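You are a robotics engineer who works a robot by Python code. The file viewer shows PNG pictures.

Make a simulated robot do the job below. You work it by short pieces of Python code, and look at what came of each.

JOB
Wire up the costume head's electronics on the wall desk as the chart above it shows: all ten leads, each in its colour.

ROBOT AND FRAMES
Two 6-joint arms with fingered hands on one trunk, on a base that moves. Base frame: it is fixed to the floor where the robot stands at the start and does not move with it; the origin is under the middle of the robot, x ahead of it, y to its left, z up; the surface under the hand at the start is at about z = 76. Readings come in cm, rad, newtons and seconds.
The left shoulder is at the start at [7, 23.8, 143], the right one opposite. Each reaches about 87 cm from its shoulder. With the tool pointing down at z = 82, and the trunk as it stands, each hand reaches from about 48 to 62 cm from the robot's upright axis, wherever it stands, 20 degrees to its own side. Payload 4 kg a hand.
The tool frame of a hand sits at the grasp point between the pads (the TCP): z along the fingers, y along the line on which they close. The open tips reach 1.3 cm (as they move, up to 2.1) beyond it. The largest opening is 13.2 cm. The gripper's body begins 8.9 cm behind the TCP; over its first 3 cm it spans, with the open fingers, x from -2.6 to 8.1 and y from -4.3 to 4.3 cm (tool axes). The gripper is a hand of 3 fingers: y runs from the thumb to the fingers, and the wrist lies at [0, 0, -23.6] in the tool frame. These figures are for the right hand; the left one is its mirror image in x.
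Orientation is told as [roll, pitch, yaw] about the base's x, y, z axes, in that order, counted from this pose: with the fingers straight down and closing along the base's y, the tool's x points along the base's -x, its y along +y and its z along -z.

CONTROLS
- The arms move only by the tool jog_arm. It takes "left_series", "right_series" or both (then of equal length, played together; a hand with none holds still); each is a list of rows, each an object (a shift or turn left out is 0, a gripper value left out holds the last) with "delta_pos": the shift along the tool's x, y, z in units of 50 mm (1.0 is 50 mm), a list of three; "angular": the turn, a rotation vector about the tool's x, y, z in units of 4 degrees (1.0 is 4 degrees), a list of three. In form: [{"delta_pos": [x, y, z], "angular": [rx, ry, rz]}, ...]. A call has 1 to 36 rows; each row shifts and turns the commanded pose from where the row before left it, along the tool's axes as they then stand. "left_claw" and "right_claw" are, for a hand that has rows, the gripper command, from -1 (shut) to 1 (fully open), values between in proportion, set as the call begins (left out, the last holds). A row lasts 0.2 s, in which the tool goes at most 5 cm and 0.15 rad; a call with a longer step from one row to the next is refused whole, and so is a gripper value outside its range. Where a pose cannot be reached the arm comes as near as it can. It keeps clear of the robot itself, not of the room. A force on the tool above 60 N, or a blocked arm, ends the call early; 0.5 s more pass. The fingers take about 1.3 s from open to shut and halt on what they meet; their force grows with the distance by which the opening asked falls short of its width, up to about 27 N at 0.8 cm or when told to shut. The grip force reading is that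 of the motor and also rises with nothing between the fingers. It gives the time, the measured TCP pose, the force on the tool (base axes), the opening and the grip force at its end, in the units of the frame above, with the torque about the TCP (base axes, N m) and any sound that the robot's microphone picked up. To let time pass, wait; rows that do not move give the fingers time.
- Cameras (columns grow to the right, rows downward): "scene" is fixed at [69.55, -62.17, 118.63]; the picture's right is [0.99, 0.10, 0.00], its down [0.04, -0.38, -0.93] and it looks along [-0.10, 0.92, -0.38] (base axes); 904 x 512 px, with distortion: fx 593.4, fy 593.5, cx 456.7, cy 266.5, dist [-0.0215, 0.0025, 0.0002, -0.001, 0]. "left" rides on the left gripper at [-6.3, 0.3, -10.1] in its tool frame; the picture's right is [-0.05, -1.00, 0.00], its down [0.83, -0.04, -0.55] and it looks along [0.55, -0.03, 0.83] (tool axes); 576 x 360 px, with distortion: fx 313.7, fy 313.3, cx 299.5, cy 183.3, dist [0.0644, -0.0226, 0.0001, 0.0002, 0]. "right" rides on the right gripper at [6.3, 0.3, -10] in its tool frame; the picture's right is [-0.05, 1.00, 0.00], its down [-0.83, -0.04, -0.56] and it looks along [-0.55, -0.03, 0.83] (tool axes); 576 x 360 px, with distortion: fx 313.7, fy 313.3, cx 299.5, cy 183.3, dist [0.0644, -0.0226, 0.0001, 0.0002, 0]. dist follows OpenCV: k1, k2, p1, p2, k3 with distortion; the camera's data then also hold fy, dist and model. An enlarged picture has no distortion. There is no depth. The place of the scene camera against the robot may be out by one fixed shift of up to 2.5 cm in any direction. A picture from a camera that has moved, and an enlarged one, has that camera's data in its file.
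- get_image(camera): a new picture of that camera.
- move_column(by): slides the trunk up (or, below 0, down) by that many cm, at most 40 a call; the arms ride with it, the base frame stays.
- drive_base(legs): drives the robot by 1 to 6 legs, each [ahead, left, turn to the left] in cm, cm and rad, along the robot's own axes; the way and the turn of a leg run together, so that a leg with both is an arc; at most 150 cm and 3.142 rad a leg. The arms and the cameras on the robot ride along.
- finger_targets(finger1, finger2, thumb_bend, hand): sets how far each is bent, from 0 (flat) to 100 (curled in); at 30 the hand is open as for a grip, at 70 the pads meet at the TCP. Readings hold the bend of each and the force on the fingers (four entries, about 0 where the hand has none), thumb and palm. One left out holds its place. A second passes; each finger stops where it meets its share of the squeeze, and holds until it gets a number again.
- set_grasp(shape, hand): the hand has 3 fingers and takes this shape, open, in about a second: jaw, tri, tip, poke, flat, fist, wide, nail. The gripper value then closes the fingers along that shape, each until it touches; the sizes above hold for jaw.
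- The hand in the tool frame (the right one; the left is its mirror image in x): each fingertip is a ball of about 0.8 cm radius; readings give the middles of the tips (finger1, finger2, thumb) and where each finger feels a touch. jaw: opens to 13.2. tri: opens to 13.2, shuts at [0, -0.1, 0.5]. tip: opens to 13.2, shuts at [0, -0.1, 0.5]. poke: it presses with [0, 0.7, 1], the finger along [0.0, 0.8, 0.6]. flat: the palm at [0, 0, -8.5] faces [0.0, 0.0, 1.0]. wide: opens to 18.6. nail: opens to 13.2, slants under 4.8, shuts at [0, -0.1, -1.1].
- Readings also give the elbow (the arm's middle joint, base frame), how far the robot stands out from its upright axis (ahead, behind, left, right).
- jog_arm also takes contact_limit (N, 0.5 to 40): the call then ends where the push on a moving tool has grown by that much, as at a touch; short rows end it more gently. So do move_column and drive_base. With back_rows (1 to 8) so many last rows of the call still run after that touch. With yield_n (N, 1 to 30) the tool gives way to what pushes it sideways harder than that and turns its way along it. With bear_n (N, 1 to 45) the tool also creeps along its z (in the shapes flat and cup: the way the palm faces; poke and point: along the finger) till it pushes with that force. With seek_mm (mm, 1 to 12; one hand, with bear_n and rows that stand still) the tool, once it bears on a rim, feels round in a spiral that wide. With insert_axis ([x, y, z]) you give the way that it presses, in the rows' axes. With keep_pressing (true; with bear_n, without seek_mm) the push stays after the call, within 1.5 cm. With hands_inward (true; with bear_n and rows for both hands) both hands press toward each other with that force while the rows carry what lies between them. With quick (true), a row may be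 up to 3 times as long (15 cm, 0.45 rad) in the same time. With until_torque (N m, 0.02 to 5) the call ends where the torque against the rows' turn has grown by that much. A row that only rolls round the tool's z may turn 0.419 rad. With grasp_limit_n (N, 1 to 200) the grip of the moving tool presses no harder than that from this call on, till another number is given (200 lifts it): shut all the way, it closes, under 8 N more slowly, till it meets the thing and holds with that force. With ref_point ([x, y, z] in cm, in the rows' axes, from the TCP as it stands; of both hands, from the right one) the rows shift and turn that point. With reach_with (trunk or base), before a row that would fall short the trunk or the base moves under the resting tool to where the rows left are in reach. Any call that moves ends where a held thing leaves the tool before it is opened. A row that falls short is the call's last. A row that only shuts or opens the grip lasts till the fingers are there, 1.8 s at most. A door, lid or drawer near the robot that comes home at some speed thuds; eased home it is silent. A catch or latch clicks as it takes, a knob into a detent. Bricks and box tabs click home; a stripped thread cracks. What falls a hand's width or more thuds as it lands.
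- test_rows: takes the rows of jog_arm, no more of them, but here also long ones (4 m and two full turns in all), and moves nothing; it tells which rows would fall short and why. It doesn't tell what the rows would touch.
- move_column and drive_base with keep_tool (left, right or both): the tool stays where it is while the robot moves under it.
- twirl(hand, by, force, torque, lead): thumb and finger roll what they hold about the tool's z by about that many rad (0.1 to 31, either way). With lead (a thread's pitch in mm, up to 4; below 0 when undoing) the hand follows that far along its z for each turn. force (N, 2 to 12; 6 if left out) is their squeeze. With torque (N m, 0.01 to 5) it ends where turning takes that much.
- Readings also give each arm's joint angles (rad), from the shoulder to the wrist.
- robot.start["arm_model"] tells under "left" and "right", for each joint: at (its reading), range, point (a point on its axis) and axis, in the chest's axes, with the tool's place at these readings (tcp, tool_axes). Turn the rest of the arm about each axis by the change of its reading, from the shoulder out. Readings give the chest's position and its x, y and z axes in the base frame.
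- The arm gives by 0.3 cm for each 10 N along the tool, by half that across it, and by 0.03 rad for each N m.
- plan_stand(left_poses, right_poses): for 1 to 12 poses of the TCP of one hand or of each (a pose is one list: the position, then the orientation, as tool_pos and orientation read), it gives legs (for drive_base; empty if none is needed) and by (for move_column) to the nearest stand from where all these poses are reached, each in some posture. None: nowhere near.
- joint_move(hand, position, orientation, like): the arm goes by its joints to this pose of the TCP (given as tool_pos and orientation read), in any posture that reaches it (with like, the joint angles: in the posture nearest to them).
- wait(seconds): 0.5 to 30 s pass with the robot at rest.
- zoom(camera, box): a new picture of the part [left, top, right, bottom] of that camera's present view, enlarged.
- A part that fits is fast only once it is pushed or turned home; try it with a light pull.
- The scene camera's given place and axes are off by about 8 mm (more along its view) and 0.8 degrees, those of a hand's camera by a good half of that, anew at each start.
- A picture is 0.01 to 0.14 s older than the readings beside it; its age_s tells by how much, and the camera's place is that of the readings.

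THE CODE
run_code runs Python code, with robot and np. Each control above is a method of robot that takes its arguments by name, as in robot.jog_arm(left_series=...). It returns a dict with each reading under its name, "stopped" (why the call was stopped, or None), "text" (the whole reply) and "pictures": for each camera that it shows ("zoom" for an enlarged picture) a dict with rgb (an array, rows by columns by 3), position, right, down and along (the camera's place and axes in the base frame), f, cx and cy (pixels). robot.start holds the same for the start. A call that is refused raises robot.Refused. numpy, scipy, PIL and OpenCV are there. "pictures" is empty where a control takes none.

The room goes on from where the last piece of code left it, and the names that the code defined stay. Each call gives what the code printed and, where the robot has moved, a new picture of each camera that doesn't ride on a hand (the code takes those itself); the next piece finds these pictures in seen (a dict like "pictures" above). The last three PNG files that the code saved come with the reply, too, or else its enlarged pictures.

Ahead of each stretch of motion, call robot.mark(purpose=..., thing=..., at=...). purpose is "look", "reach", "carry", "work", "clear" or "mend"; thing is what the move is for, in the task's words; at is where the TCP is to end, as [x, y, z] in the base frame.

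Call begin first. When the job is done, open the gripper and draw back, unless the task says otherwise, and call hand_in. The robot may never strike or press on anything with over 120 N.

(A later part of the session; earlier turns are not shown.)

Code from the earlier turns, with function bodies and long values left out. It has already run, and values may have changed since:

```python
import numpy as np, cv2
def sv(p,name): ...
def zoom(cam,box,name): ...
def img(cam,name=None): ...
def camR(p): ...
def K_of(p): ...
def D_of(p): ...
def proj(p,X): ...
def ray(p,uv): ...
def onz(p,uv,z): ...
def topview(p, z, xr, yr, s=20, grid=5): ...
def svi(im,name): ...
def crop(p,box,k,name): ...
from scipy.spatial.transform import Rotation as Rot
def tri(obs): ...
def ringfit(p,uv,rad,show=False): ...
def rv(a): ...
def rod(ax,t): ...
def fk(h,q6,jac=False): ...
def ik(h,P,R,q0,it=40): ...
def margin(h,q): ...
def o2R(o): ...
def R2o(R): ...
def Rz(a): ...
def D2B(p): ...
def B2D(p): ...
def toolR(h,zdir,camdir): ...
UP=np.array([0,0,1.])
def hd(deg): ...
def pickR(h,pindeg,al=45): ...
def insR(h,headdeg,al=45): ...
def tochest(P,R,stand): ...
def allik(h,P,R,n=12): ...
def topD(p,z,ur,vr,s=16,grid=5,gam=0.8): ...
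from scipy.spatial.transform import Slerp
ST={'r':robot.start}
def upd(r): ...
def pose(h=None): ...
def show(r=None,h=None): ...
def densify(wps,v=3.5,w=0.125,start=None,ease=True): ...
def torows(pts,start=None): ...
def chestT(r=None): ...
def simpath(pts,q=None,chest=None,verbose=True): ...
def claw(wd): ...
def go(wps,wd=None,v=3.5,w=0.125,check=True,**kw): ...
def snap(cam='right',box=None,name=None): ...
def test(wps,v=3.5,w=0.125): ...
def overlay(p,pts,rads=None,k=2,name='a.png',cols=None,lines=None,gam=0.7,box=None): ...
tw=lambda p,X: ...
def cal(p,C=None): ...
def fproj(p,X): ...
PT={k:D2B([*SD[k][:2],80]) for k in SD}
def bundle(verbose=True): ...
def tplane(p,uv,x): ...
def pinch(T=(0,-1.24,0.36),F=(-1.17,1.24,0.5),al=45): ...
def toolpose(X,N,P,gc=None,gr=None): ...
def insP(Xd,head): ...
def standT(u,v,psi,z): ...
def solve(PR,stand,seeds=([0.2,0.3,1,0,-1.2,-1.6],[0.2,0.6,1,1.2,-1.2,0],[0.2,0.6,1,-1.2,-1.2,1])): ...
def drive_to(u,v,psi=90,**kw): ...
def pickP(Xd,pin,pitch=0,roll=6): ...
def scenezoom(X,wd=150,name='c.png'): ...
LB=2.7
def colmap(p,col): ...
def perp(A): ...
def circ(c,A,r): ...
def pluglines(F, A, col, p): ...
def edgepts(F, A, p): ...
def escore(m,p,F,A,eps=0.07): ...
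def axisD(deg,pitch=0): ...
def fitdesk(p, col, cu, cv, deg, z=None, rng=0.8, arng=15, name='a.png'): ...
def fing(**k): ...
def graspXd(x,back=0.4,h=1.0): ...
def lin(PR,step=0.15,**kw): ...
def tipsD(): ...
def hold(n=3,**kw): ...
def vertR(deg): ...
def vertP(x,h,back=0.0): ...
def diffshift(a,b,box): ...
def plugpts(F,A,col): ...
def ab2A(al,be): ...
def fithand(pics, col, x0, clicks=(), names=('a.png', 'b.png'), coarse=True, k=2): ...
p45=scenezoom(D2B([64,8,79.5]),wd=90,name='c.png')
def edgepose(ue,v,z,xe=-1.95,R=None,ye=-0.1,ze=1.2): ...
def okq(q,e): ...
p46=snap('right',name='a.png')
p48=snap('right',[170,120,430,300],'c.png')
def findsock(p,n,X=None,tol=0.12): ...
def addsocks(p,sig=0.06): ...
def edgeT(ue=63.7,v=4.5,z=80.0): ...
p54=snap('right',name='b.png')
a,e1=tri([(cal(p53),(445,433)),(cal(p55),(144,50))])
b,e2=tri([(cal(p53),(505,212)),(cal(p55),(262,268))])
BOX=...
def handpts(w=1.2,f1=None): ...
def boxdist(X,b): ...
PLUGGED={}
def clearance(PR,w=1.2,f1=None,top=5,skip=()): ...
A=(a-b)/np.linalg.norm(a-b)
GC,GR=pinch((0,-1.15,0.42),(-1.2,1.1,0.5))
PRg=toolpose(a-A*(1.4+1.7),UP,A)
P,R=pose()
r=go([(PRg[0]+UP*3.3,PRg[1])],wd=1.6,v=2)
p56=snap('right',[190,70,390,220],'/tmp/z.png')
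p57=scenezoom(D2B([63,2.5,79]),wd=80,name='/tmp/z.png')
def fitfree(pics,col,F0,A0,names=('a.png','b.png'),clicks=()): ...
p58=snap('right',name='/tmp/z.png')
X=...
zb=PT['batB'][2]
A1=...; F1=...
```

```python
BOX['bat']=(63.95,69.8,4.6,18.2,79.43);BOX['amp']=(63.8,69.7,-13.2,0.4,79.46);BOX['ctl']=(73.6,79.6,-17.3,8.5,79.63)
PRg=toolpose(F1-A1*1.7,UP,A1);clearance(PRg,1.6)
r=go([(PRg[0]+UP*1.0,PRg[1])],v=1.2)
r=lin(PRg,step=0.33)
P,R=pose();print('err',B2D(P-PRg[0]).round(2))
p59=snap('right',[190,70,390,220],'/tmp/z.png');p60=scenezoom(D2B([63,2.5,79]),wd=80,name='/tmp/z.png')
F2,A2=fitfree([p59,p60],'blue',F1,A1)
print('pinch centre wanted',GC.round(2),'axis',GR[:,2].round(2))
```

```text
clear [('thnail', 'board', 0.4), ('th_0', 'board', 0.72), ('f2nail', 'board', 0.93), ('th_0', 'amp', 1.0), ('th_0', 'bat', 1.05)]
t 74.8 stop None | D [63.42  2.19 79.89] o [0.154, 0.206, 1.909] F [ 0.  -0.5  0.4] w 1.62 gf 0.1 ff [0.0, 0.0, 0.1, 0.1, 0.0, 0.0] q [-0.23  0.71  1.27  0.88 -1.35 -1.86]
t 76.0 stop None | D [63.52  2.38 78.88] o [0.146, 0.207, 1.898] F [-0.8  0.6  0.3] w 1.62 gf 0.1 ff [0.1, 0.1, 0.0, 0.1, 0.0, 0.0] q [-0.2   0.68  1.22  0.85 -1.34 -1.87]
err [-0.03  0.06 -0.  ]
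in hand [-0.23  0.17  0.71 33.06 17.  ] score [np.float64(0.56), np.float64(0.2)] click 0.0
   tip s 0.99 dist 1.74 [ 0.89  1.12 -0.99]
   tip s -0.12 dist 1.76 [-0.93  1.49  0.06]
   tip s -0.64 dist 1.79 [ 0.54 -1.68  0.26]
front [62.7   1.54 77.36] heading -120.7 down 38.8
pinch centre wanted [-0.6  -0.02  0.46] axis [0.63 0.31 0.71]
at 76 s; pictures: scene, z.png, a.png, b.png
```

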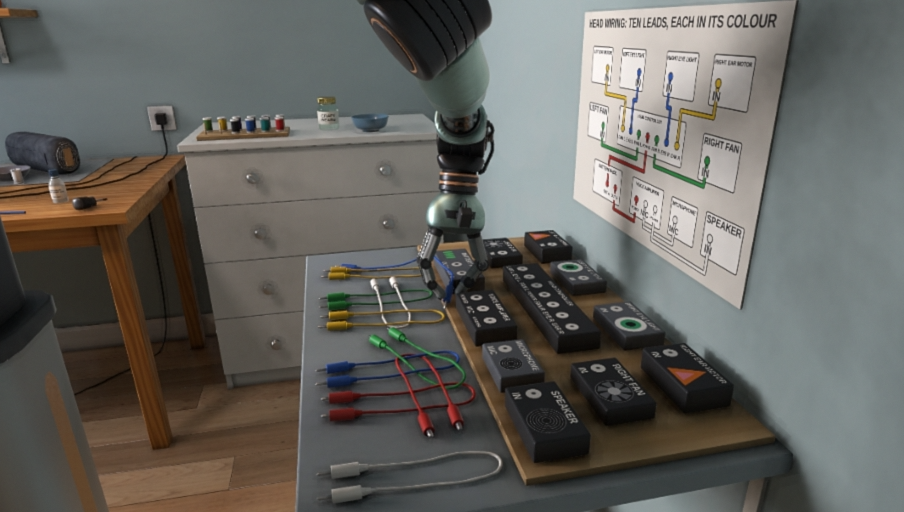

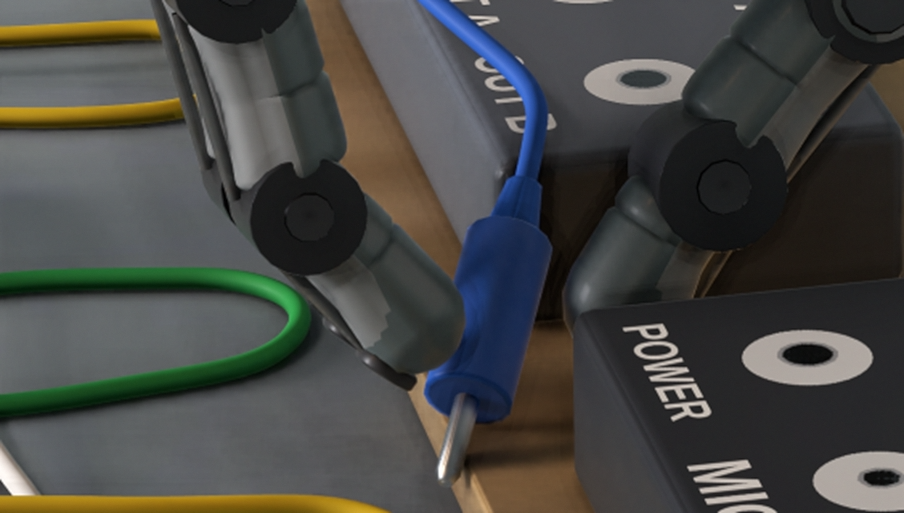

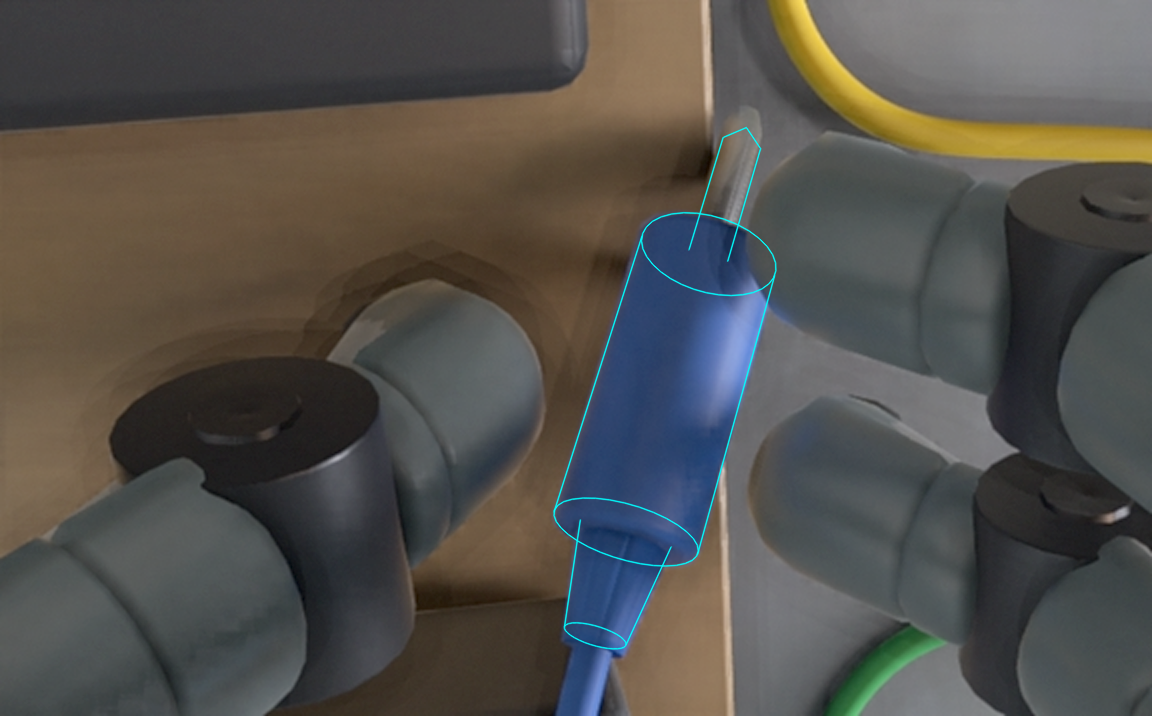

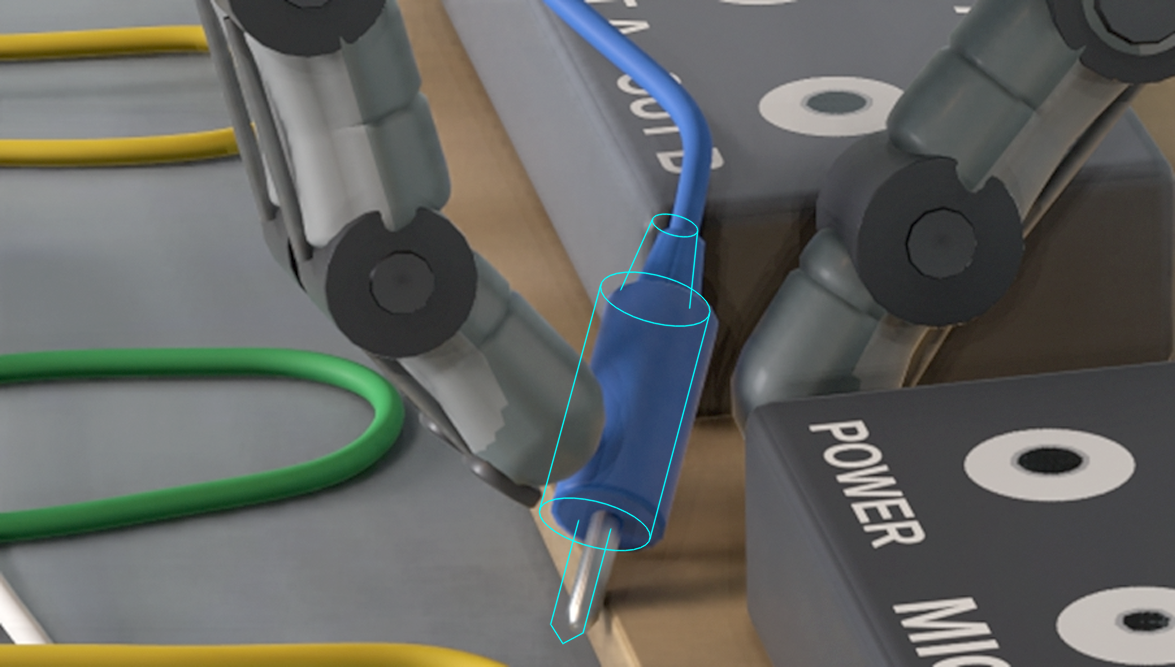

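```python
r=hold(1,grasp_limit_n=20)
r=fing(finger2=72,thumb_bend=72)
p61=snap('right',[190,70,390,220],'a.png')
P,R=pose()
r=go([(P+UP*2.5+D2B([-0.3,-0.3,0]),R)],v=1.0);print(r['right_fingertips'])
p62=snap('right',[190,70,390,220],'b.png');p63=scenezoom(pose()[0],wd=80,name='c.png')
```

```text
t 77.6 stop None | D [63.52  2.37 78.89] o [0.146, 0.207, 1.898] F [-0.1  0.7  0. ] w 1.62 gf 0.0 ff [0.0, 0.0, 0.0, 0.0, 0.1, 0.1] q [-0.2   0.68  1.22  0.85 -1.34 -1.87]
tips [[1.16, 1.75, 0.52], [-1.18, 1.69, 0.79], [0.04, -0.32, 0.15]] [64.0, 64.0, 71.0] ff [1.3, 11.1, 0.1, 0.1, 12.2, 0.0] gf 12.5 F [0.3 0.  0.6] None
t 80.3 stop None | D [63.27  1.96 81.36] o [0.146, 0.206, 1.898] F [-1.  -0.2 -0.4] w 0.74 gf 12.0 ff [0.8, 11.4, 0.1, 0.0, 11.9, 0.1] q [-0.27  0.75  1.34  0.91 -1.37 -1.8 ]
[[1.16, 1.75, 0.52], [-1.16, 1.86, 0.83], [-0.03, -0.03, 0.08]]
at 80 s; pictures: scene, a.png, b.png, c.png
```

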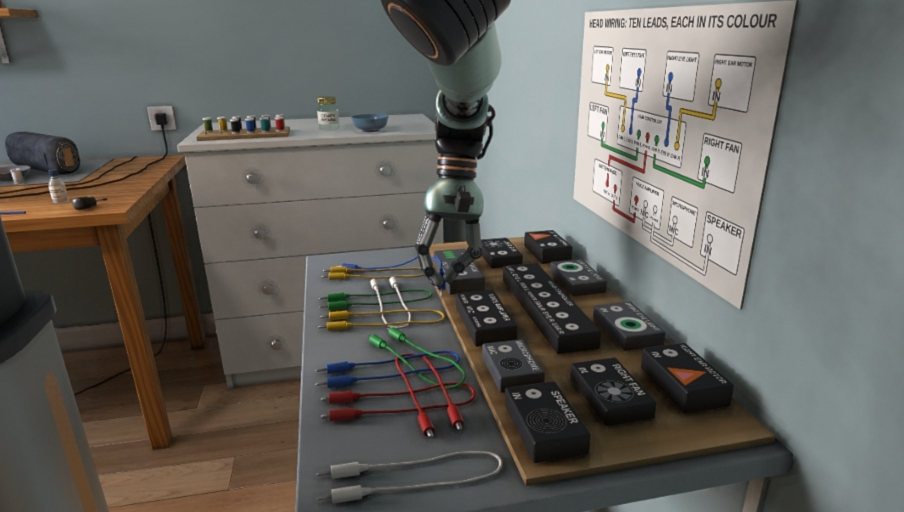

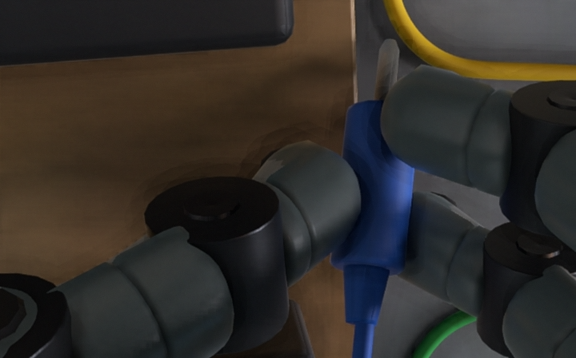

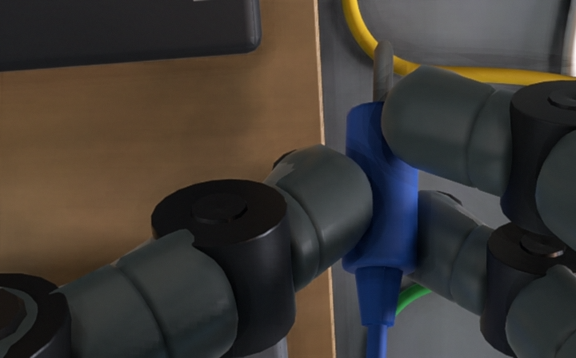

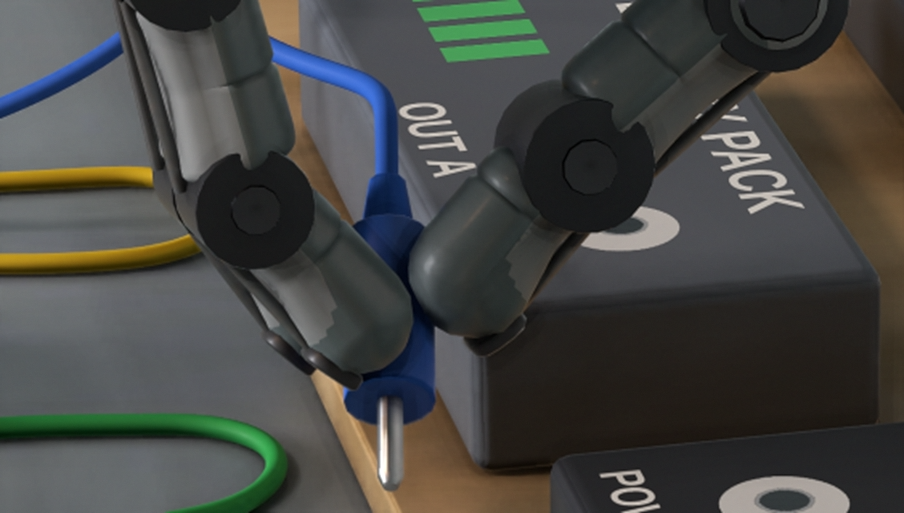

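```python
xh=fithand([p62,p63],'blue',[-0.2,0.9,0.7,45,8],clicks=[(0,'tip',(385,42)),(0,'end',(377,321)),(1,'tip',(390,489)),(1,'end',(387,183))])
def handF(x): A=ab2A(x[3],x[4]);return x[:3]+A*LB/2,A
def sockpose(x,Xs,h,head,col='blue'):
    # front face h above socket Xs (base), plug upright, hand pointing along desk heading head
    F,A=handF(x);n=np.array([0,0,-1.]);n-=A*(n@A);n/=np.linalg.norm(n)
    return toolpose(Xs+UP*h,-hd(head),-UP,F,np.c_[n,np.cross(A,n),A])
for hd_ in (0,20,-20):
    PR=sockpose(xh,PT['EYEL'],0,hd_);clearance(PR,0.4,f1=1.75)
PR=sockpose(xh,PT['EYEL'],3.2,0);P,R=pose()
mid=Slerp([0,1],Rot.from_matrix(np.array([R,PR[1]])))(0.5).as_matrix()
wps=[(P+UP*4,R),(D2B([69,2,88.5]),mid),PR]
test(wps);
```

```text
in hand [-0.2   0.94  0.76 43.8   4.51] score [np.float64(0.29), np.float64(0.25)] click 0.071
   tip s 0.83 dist 1.37 [ 0.79  0.74 -0.84]
   tip s -0.54 dist 1.21 [-0.59  0.96  0.46]
   tip s -0.45 dist 1.11 [ 0.48 -0.94 -0.36]
clear [('f1_0', 'ctl', -0.28), ('f1nail', 'ctl', -0.25), ('f1_1', 'ctl', 0.55), ('thnail', 'ctl', 0.75), ('th_0', 'ctl', 0.8)]
clear [('f1_0', 'ctl', -0.28), ('f1nail', 'ctl', -0.25), ('f1_1', 'ctl', 0.55), ('thnail', 'ctl', 0.75), ('th_0', 'ctl', 0.8)]
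clear [('f1_0', 'ctl', -0.28), ('f1nail', 'ctl', -0.25), ('f1_1', 'ctl', 0.55), ('thnail', 'ctl', 0.75), ('th_0', 'ctl', 0.8)]
sim n 17 err 0.00 marg [0.38 1.04 0.69 1.84 0.62 1.26] maxdq 0.19 min|q5| 0.94 qend [-0.45  0.64  1.53 -0.19 -1.19  0.2 ]
every row is in reach
right fingertips at the last pose, as now bent (base frame): [[70.7, 26.5, 83.4], [72.4, 27.4, 84.8], [71.9, 25.1, 84.7]]
at 80 s; pictures: scene, a.png, b.png
```

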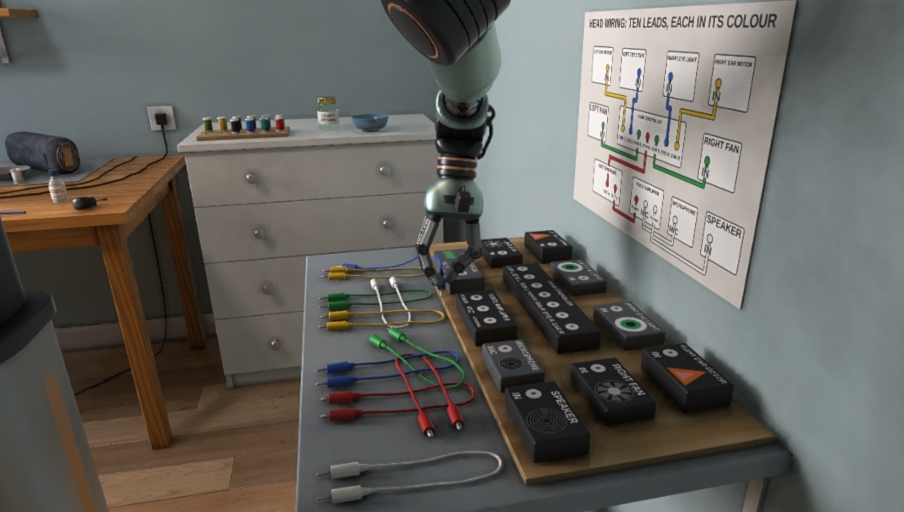

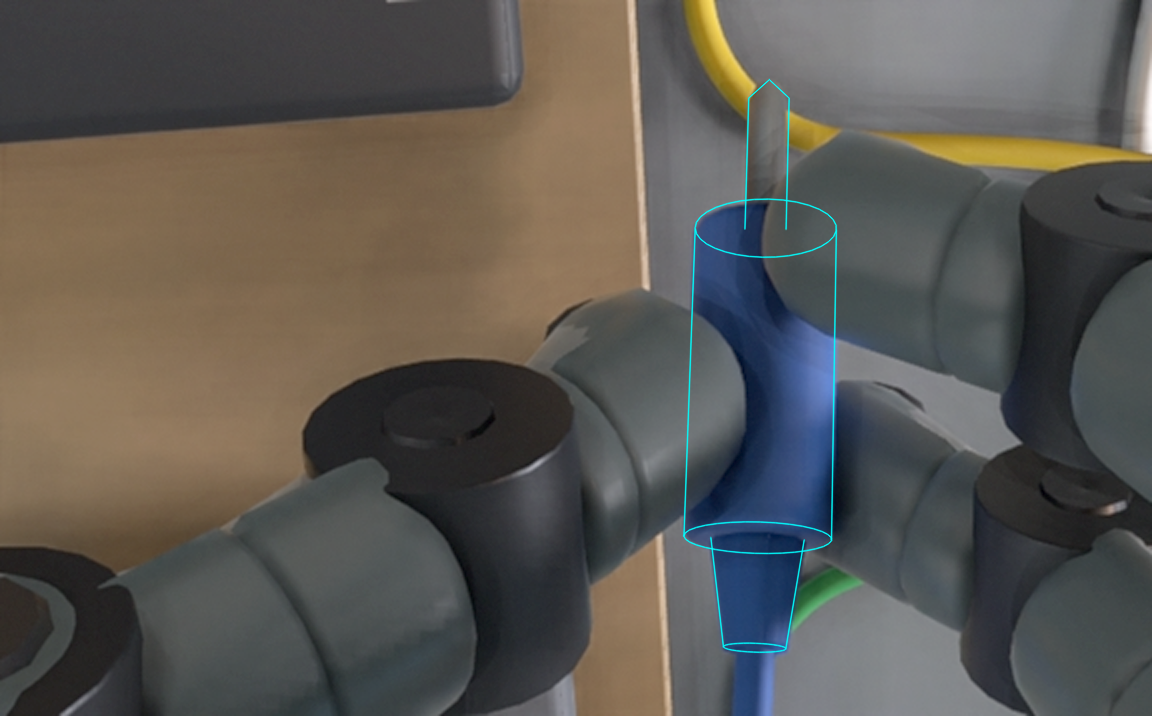

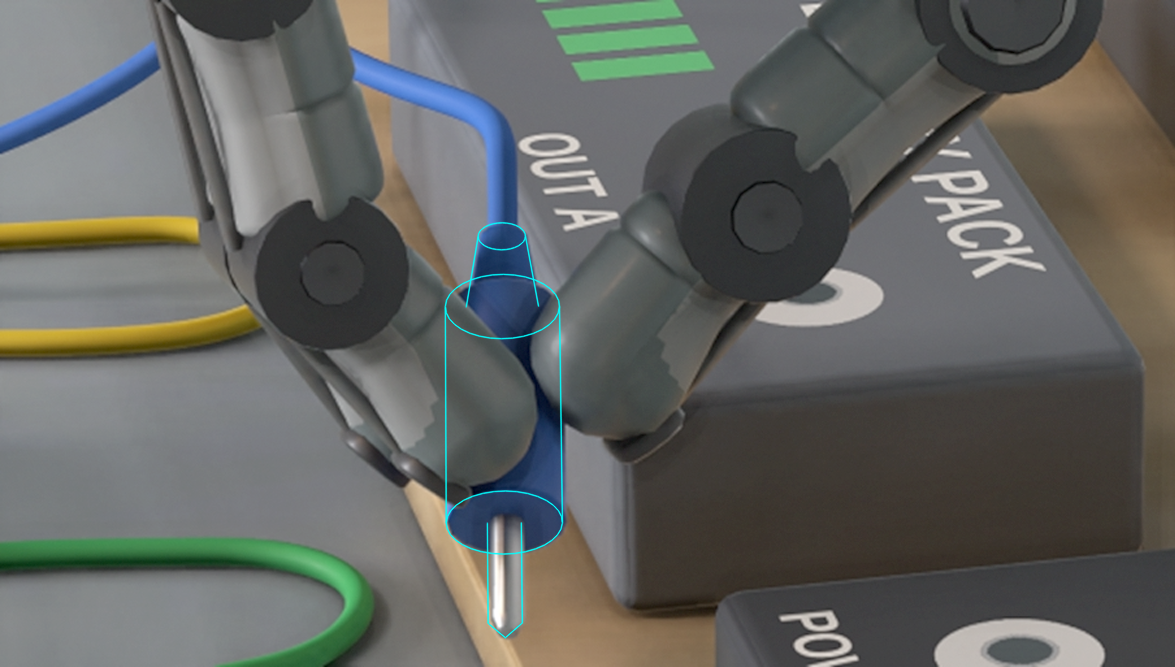

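```python
PR=sockpose(xh,PT['EYEL'],2.4,0);P,R=pose()
robot.mark(purpose='carry',thing='blue lead to EYE L',at=sockpose(xh,PT['EYEL'],0,0)[0].tolist())
wps=[(P+UP*3.5,R),(D2B([69,2,88]),mid),(PR[0]+UP*2+D2B([-0.5,0,0]),PR[1]),PR]
r=go(wps);print(r['right_fingertips'])
p64=snap('right',[220,40,420,210],'a.png');p65=scenezoom(PT['EYEL']+UP*2.5,wd=80,name='b.png');p66=scenezoom(D2B([62,10,80]),wd=260,name='c.png')
```

```text
t 84.1 stop None | D [75.96  1.78 83.96] o [-0.112, -0.763, 0.477] F [ 0.4 -0.1 -0.1] w 0.7 gf 13.4 ff [0.5, 12.9, 0.0, 0.0, 13.3, 0.1] q [-0.44  0.62  1.5  -0.21 -1.17  0.19]
[[1.25, 1.61, 0.47], [-1.19, 1.68, 0.76], [-0.03, -0.21, 0.1]]
at 85 s; pictures: scene, a.png, b.png, c.png
```

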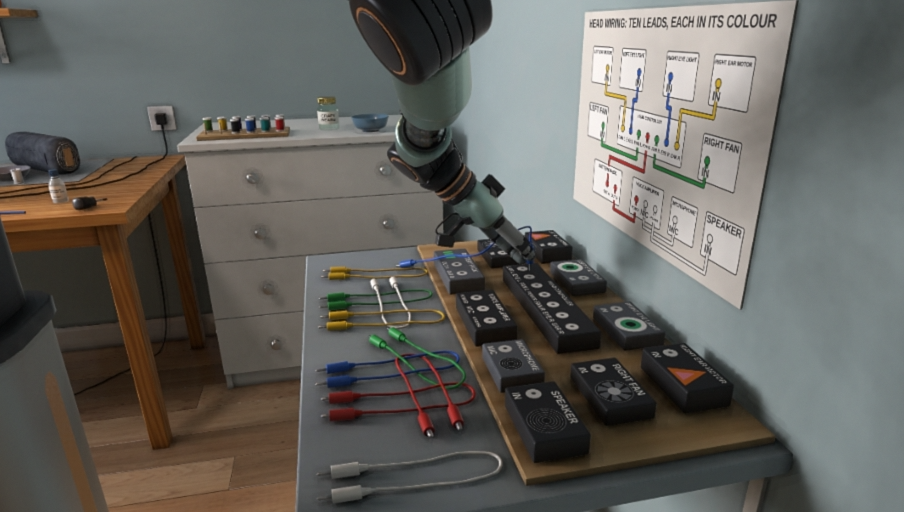

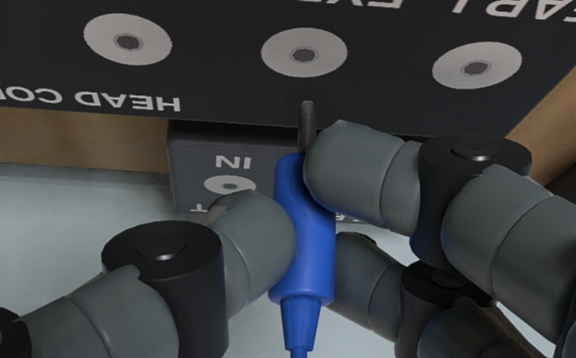

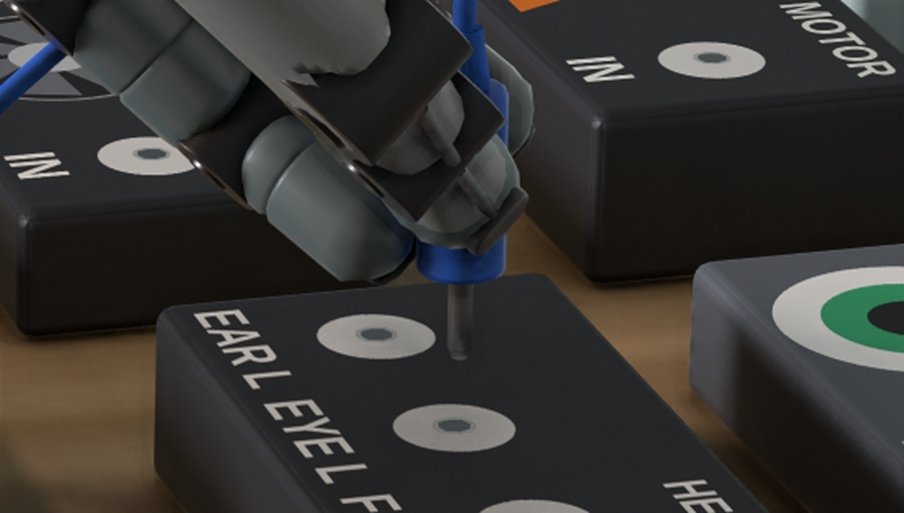

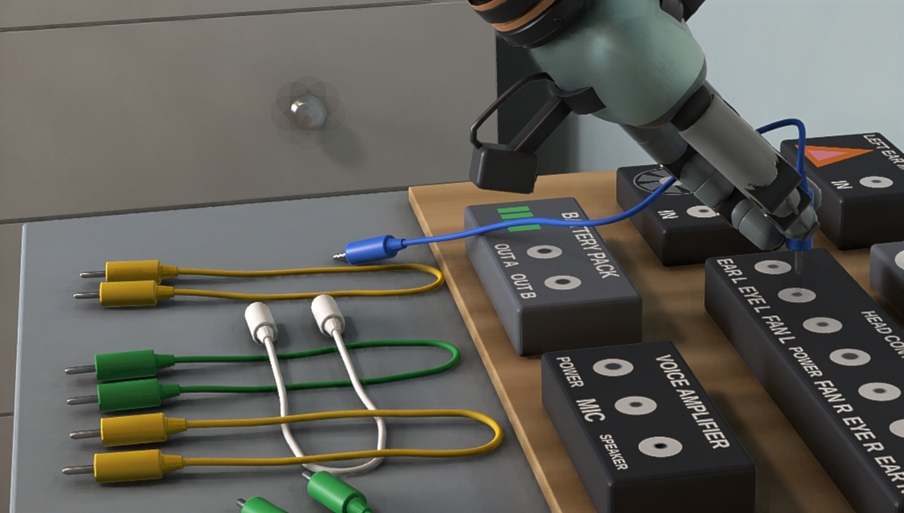

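```python
def align(ph,ps,sock,tiph,tips_,col,xh,endh=None,ends=None,names=(None,None)):
    fh=findsock(ph,sock);fs=findsock(ps,sock)
    T,e=tri([(cal(ph),tiph),(cal(ps),tips_)])
    Sx,e2=tri([(cal(ph),fh[0]),(cal(ps),fs[0])])
    cl=[(0,'tip',tiph),(1,'tip',tips_)]+([(0,'end',endh)] if endh else [])+([(1,'end',ends)] if ends else [])
    x=fithand([ph,ps],col,xh,clicks=cl,names=names)
    A=cal(ph)['tR']@ab2A(x[3],x[4])
    print('tip-socket',B2D(T-Sx).round(2),'miss',round(e[0],2),round(e2[0],2),'sock-PT',B2D(Sx-PT[sock]).round(2),'axis',B2D(A).round(3))
    return T,Sx,A,x
T,Sx,A,xh=align(p64,p65,'EYEL',(308,101),(459,360),'blue',xh,endh=(298,346),ends=(468,38),names=('a.png','b.png'))
for p in(p64,p65,p66):addsocks(p)
```

```text
in hand [-0.22  0.91  0.92 42.23  5.89] score [np.float64(0.34), np.float64(0.23)] click 0.146
   tip s 0.72 dist 1.53 [ 0.99  0.63 -0.99]
   tip s -0.69 dist 1.04 [-0.51  0.84  0.34]
   tip s -0.60 dist 1.27 [ 0.59 -1.06 -0.39]
tip-socket [0.09 0.13 0.98] miss 0.03 0.03 sock-PT [ 0.04  0.03 -0.02] axis [ 0.027  0.024 -0.999]
71 right {'EARL': ([0.09, 0.07], np.float64(0.87), 48), 'EYEL': ([0.06, 0.03], np.float64(0.87), 48), 'FANL': ([0.07, -0.01], np.float64(0.87), 48)}
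72 scene {'EARL': ([0.01, -0.06], np.float64(0.86), 48), 'EYEL': ([-0.01, -0.08], np.float64(0.86), 48), 'lear': ([-0.0, -0.07], np.float64(0.86), 48), 'lfan': ([-0.02, -0.12], np.float64(0.85), 35)}
73 scene {'aSPK': ([0.01, -0.01], np.float64(0.86), 48), 'aMIC': ([0.01, -0.02], np.float64(0.86), 48), 'aPOW': ([0.02, -0.01], np.float64(0.86), 48), 'batB': ([0.0, -0.01], np.float64(0.86), 47), 'batA': ([0.0, 0.01], np.float64(0.86), 47), 'EARL': ([0.02, -0.01], np.float64(0.87), 48), 'EYEL': ([-0.01, -0.04], np.float64(0.86), 47), 'FANL': ([0.01, -0.04], np.float64(0.87), 48), 'POWER': ([0.03, -0.03], np.float64(0.87), 48), 'lear': ([-0.0, -0.04], np.float64(0.87), 43), 'lfan': ([-0.04, -0.08], np.float64(0.84), 36)}
at 85 s; pictures: a.png, b.png
```

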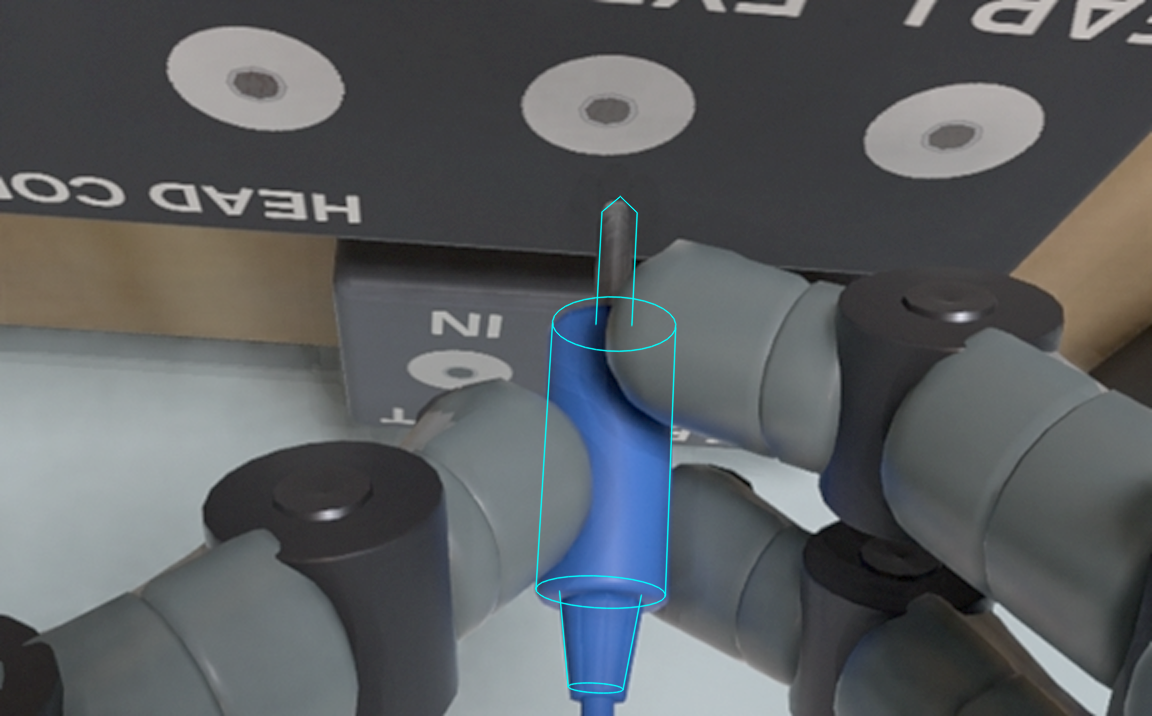

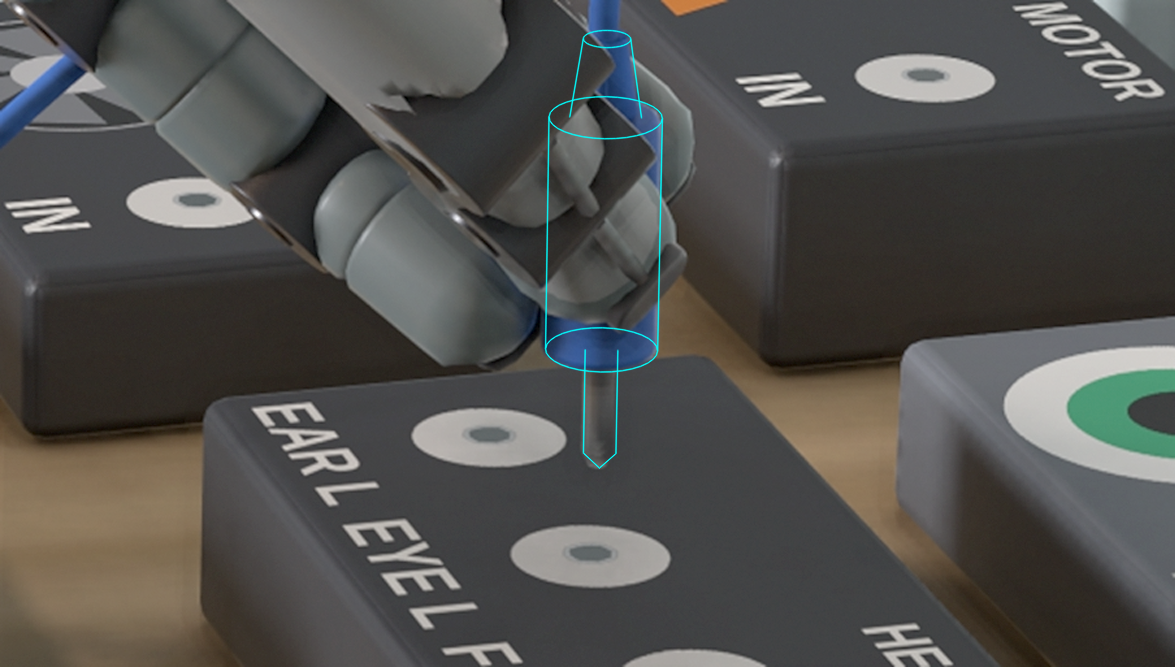

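```python
def rel(dB,step=0.3,rot=None,about=None,**kw):
    P,R=pose();P2=P+dB;R2=R
    if rot is not None: R2=rot@R;P2=about+dB+rot@(P-about)
    return lin((P2,R2),step=step,**kw)
robot.mark(purpose='work',thing='blue lead into EYE L',at=sockpose(xh,PT['EYEL'],0,0)[0].tolist())
d=Sx-T;d[2]=-0.7
r=rel(d,step=0.3)
p67=snap('right',[220,40,420,210],'a.png');p68=scenezoom(PT['EYEL']+UP*2.5,wd=80,name='b.png')
```

```text
t 85.8 stop None | D [75.93  1.73 83.21] o [-0.111, -0.76, 0.479] F [-0.1 -1.1 -0.2] w 0.7 gf 13.7 ff [0.5, 12.9, 0.0, 0.0, 13.3, 0.1] q [-0.43  0.61  1.48 -0.22 -1.15  0.19]
at 86 s; pictures: scene, a.png, b.png
```

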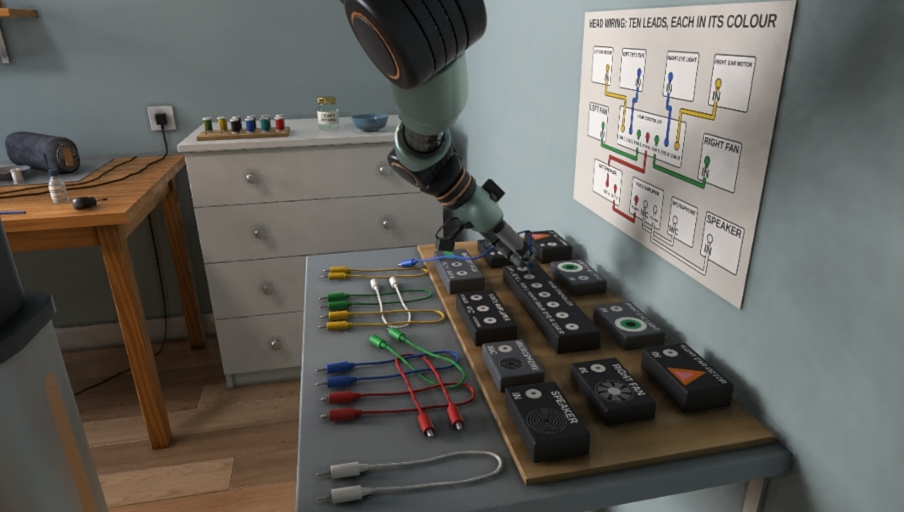

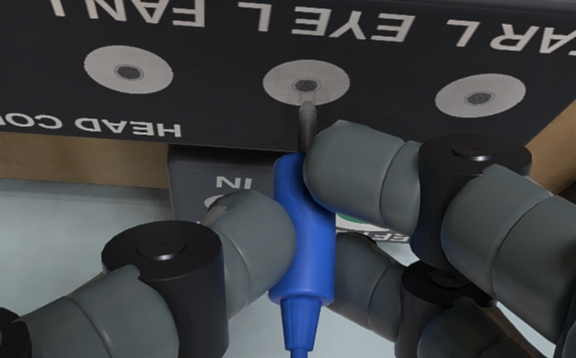

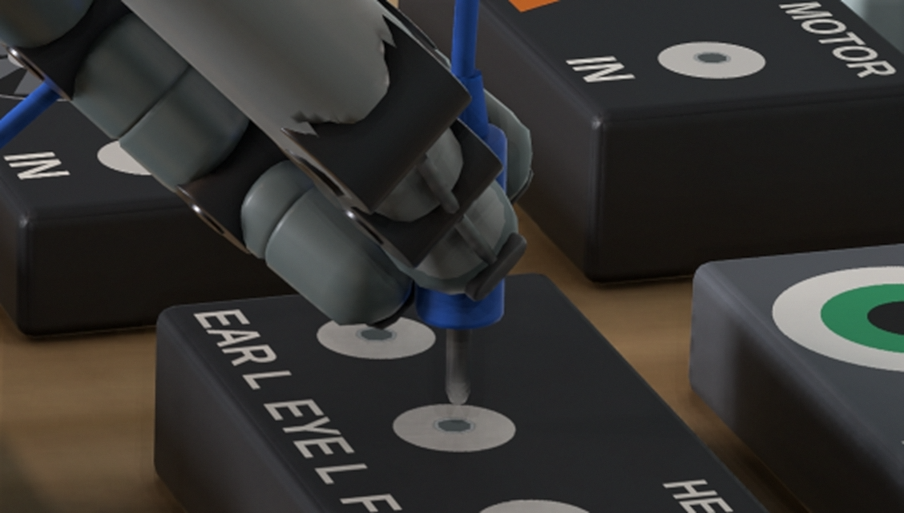

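```python
def tipsock(ph,ps,sock,tiph,tips_):
    out=[]
    for p in (ph,ps):
        f=findsock(p,sock);out.append(f[0] if f else fproj(cal(p),PT[sock])[0])
    T,e=tri([(cal(ph),tiph),(cal(ps),tips_)]);Sx,e2=tri([(cal(ph),out[0]),(cal(ps),out[1])])
    print('tip-socket',B2D(T-Sx).round(2),np.round(out,1).tolist());return T,Sx
T,Sx=tipsock(p67,p68,'EYEL',(308,101),(457,405))
d=Sx-T;d[2]=-0.15
r=rel(d,step=0.3)
r=rel(-UP*1.15,step=0.15,contact_limit=6);print(r['right_fingertips'])
p69=snap('right',[220,40,420,210],'a.png');p70=scenezoom(PT['EYEL']+UP*2.5,wd=80,name='b.png')
```

```text
tip-socket [0.06 0.06 0.32] [[305.7, 83.8], [453.7, 427.2]]
t 88.9 stop None | D [75.76  1.67 83.11] o [-0.111, -0.76, 0.479] F [ 0.9  0.5 -0.2] w 0.7 gf 13.4 ff [0.5, 12.9, 0.0, 0.0, 13.3, 0.1] q [-0.43  0.6   1.47 -0.23 -1.15  0.19]
t 91.5 stop stopped in row 8 (right hand): the force on the tool changed by as much as was asked; the commanded pose now lies on the row's line, as far along as the tool got | D [75.99  1.47 82.32] o [-0.11, -0.764, 0.48] F [ 1.1 -0.9  3.3] w 0.83 gf 15.3 ff [2.1, 14.2, 0.1, 0.0, 14.5, 0.1] q [-0.41  0.58  1.43 -0.26 -1.12  0.19]
[[1.18, 1.72, 0.48], [-1.22, 1.64, 0.75], [-0.03, -0.31, 0.06]]
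at 92 s; pictures: scene, a.png, b.png
```

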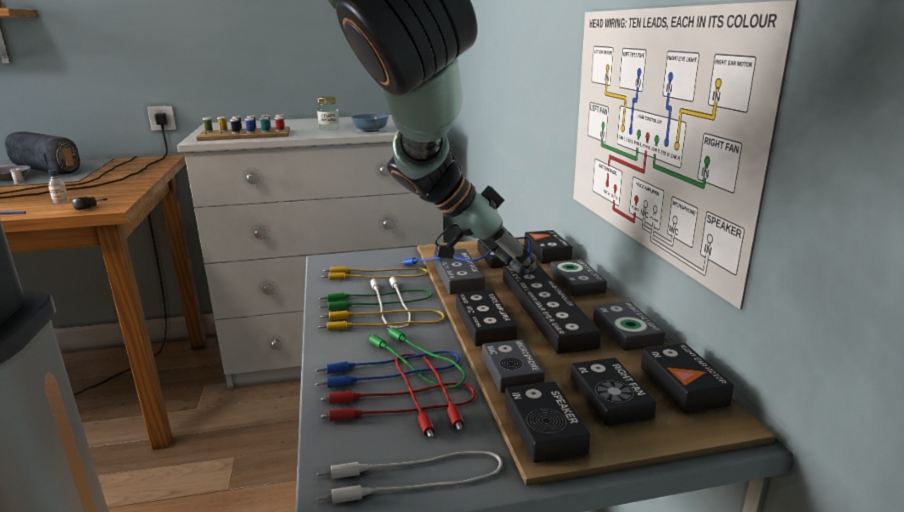

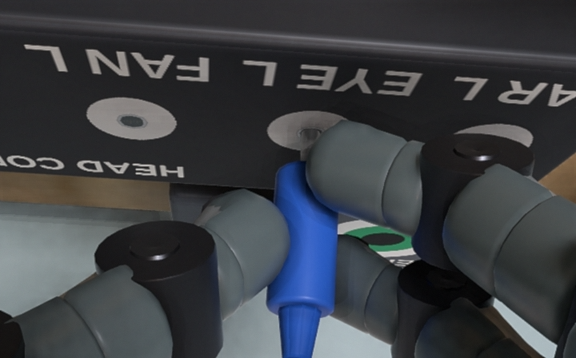

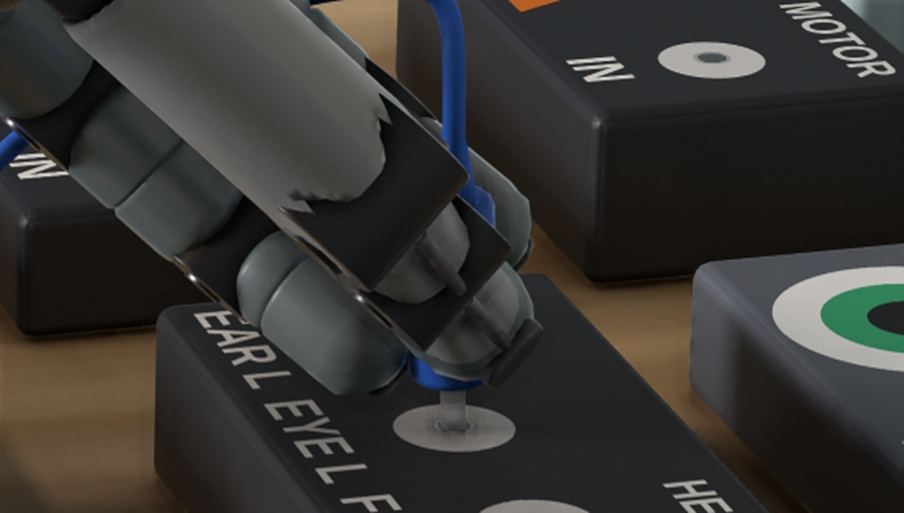

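```python
print([l for l in ST['r']['text'].split('\n') if not l.startswith(('left_','chest','stands','trunk','robot'))])
x2=fithand([p69,p70],'blue',xh-[0.15,0,0.15,0,0],clicks=[(1,'front',(448,372)),(0,'rear',(301,308))])
q=cal(p69);F,A=handF(x2);F=q['tp']+q['tR']@F;A=q['tR']@A;print('front-socket',B2D(F-Sx).round(2),'axis',B2D(A).round(3))
```

```text
['time: 91.5', 'right_tool_pos: [71.82, 24.88, 82.32]', 'right_orientation: [-0.11, -0.764, 0.48]', 'right_force: [1.3, -0.5, 3.3]', 'right_torque: [0.06, -0.05, 0.0]', 'right_grip_width: 0.83', 'right_gripper_force: 15.3', 'right_shape: fingers', 'right_bend: [65.0, 65.0, 74.0]', 'right_finger forces: [2.1, 14.2, 0.1, 0.0, 14.5, 0.1]', 'right_fingertips: [[1.18, 1.72, 0.48], [-1.22, 1.64, 0.75], [-0.03, -0.31, 0.06]]', 'right_touch: [[0.74, 1.51, 1.2], [-0.78, 1.3, 0.45], [-0.16, 0.34, 0.18]]', 'right_joint angles: [-0.408, 0.579, 0.0, 1.433, -0.257, -1.124, 0.192]', 'right_elbow: [59.48, -6.35, 117.2]', "right joints allow a turn about the tool's z of: [2.793, -3.142]", 'stops so far: 1', "stopped in row 8 (right hand): the force on the tool changed by as much as was asked; the commanded pose now lies on the row's line, as far along as the tool got"]
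in hand [-0.38  0.88  0.8  52.99  5.56] score [np.float64(0.36), np.float64(0.08)] click 0.026
   tip s 1.13 dist 1.41 [ 0.66  0.74 -1.  ]
   tip s -0.62 dist 0.95 [-0.34  0.83  0.32]
   tip s -0.28 dist 1.41 [ 0.57 -1.16 -0.57]
front-socket [-0.21 -0.17  0.9 ] axis [-0.157  0.005 -0.988]
at 92 s; pictures: a.png, b.png
```

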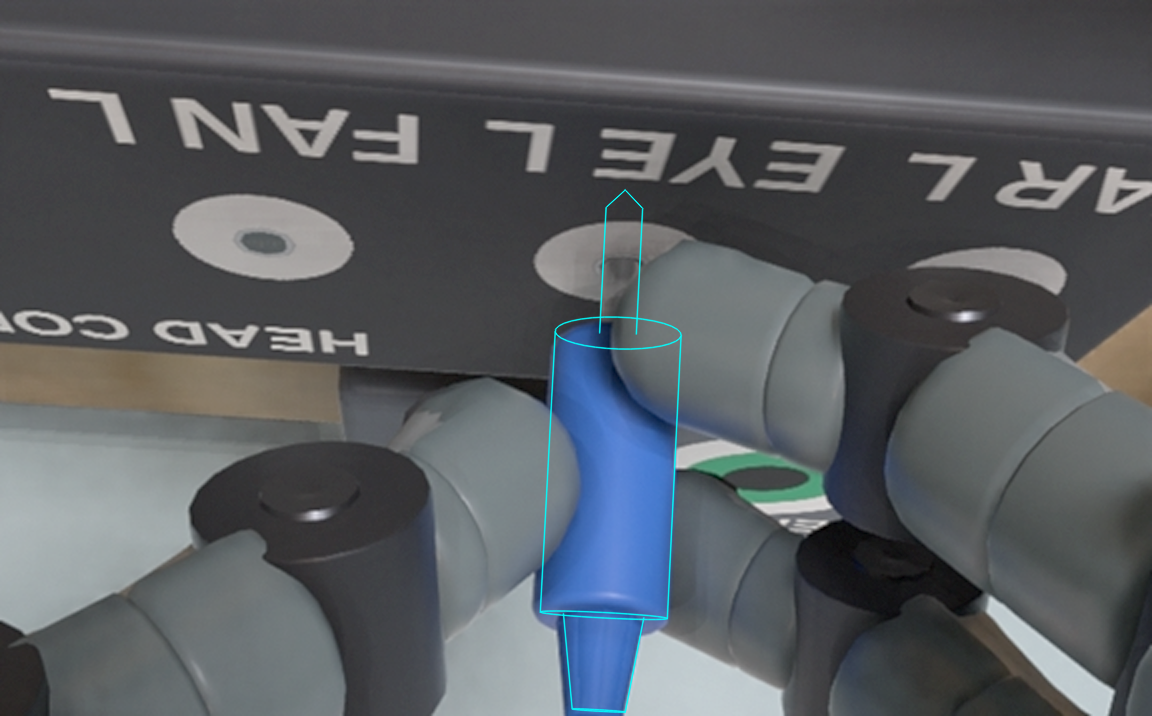

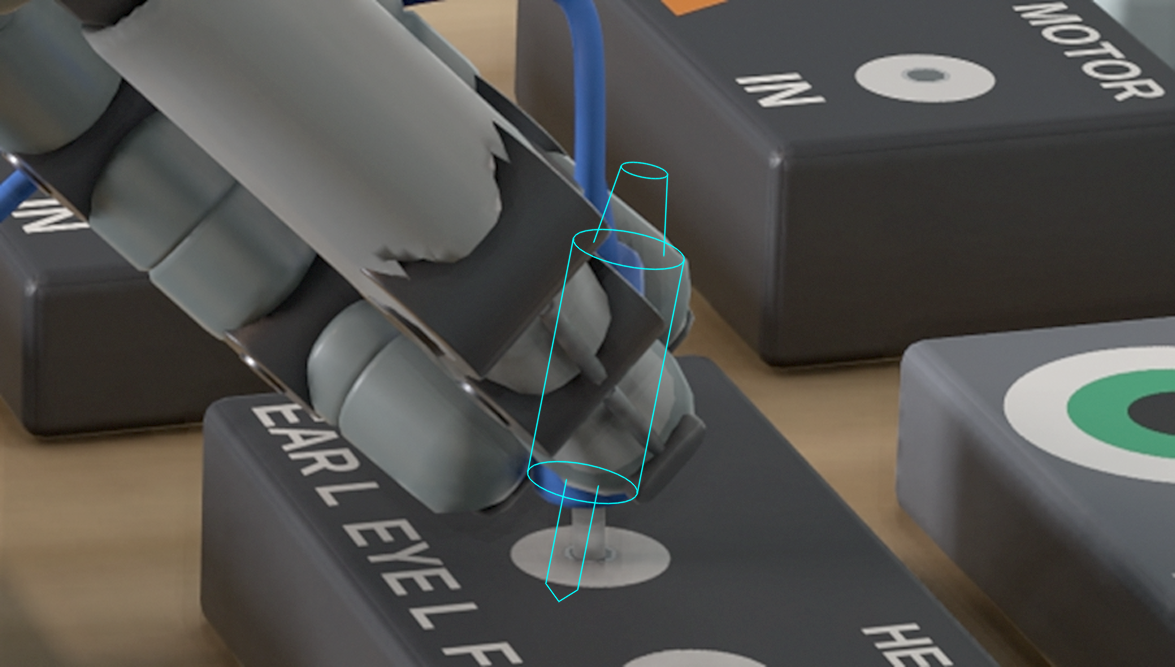

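```python
PC,PRm=pinch((0,-0.88,0.42),(-1.2,0.82,0.5),43)
def presspose(Xs,h,head): return toolpose(Xs+UP*h,-hd(head),-UP,PC,PRm)
r=fing(finger2=63,thumb_bend=65)
PR=presspose(Sx,4.3,0);clearance(presspose(Sx,3.3,0),0.1,f1=1.75)
r=go([PR],v=0.8,w=0.12)
print('err',B2D(pose()[0]-PR[0]).round(2))
p71=snap('right',[220,40,420,210],'a.png');p72=scenezoom(PT['EYEL']+UP*2.5,wd=80,name='b.png')
q=cal(p71);F=Sx+UP*0.78;overlay(q,[],lines=pluglines(F,-UP,'blue',q),name='a.png');
```

```text
tips [[1.18, 1.64, 0.51], [-1.21, 1.9, 0.67], [-0.03, -1.94, 0.42]] [65.0, 63.0, 63.0] ff [0.0, 0.1, 0.1, 0.0, 0.1, 0.0] gf 0.1 F [-0.   0.5  0.2] None
clear [('f1_0', 'ctl', 0.78), ('f1nail', 'ctl', 0.85), ('f1_1', 'ctl', 1.22), ('th_0', 'ctl', 2.46), ('thnail', 'ctl', 2.47)]
t 96.9 stop None | D [76.14  2.22 83.93] o [-0.467, -0.611, 1.089] F [-0.8 -0.6 -0.7] w 2.08 gf 0.1 ff [0.0, 0.0, 0.0, 0.1, 0.1, 0.0] q [-0.45  0.64  1.51 -0.19 -1.13 -0.29]
err [ 0.15 -0.08  0.02]
at 97 s; pictures: scene, b.png, a.png
```

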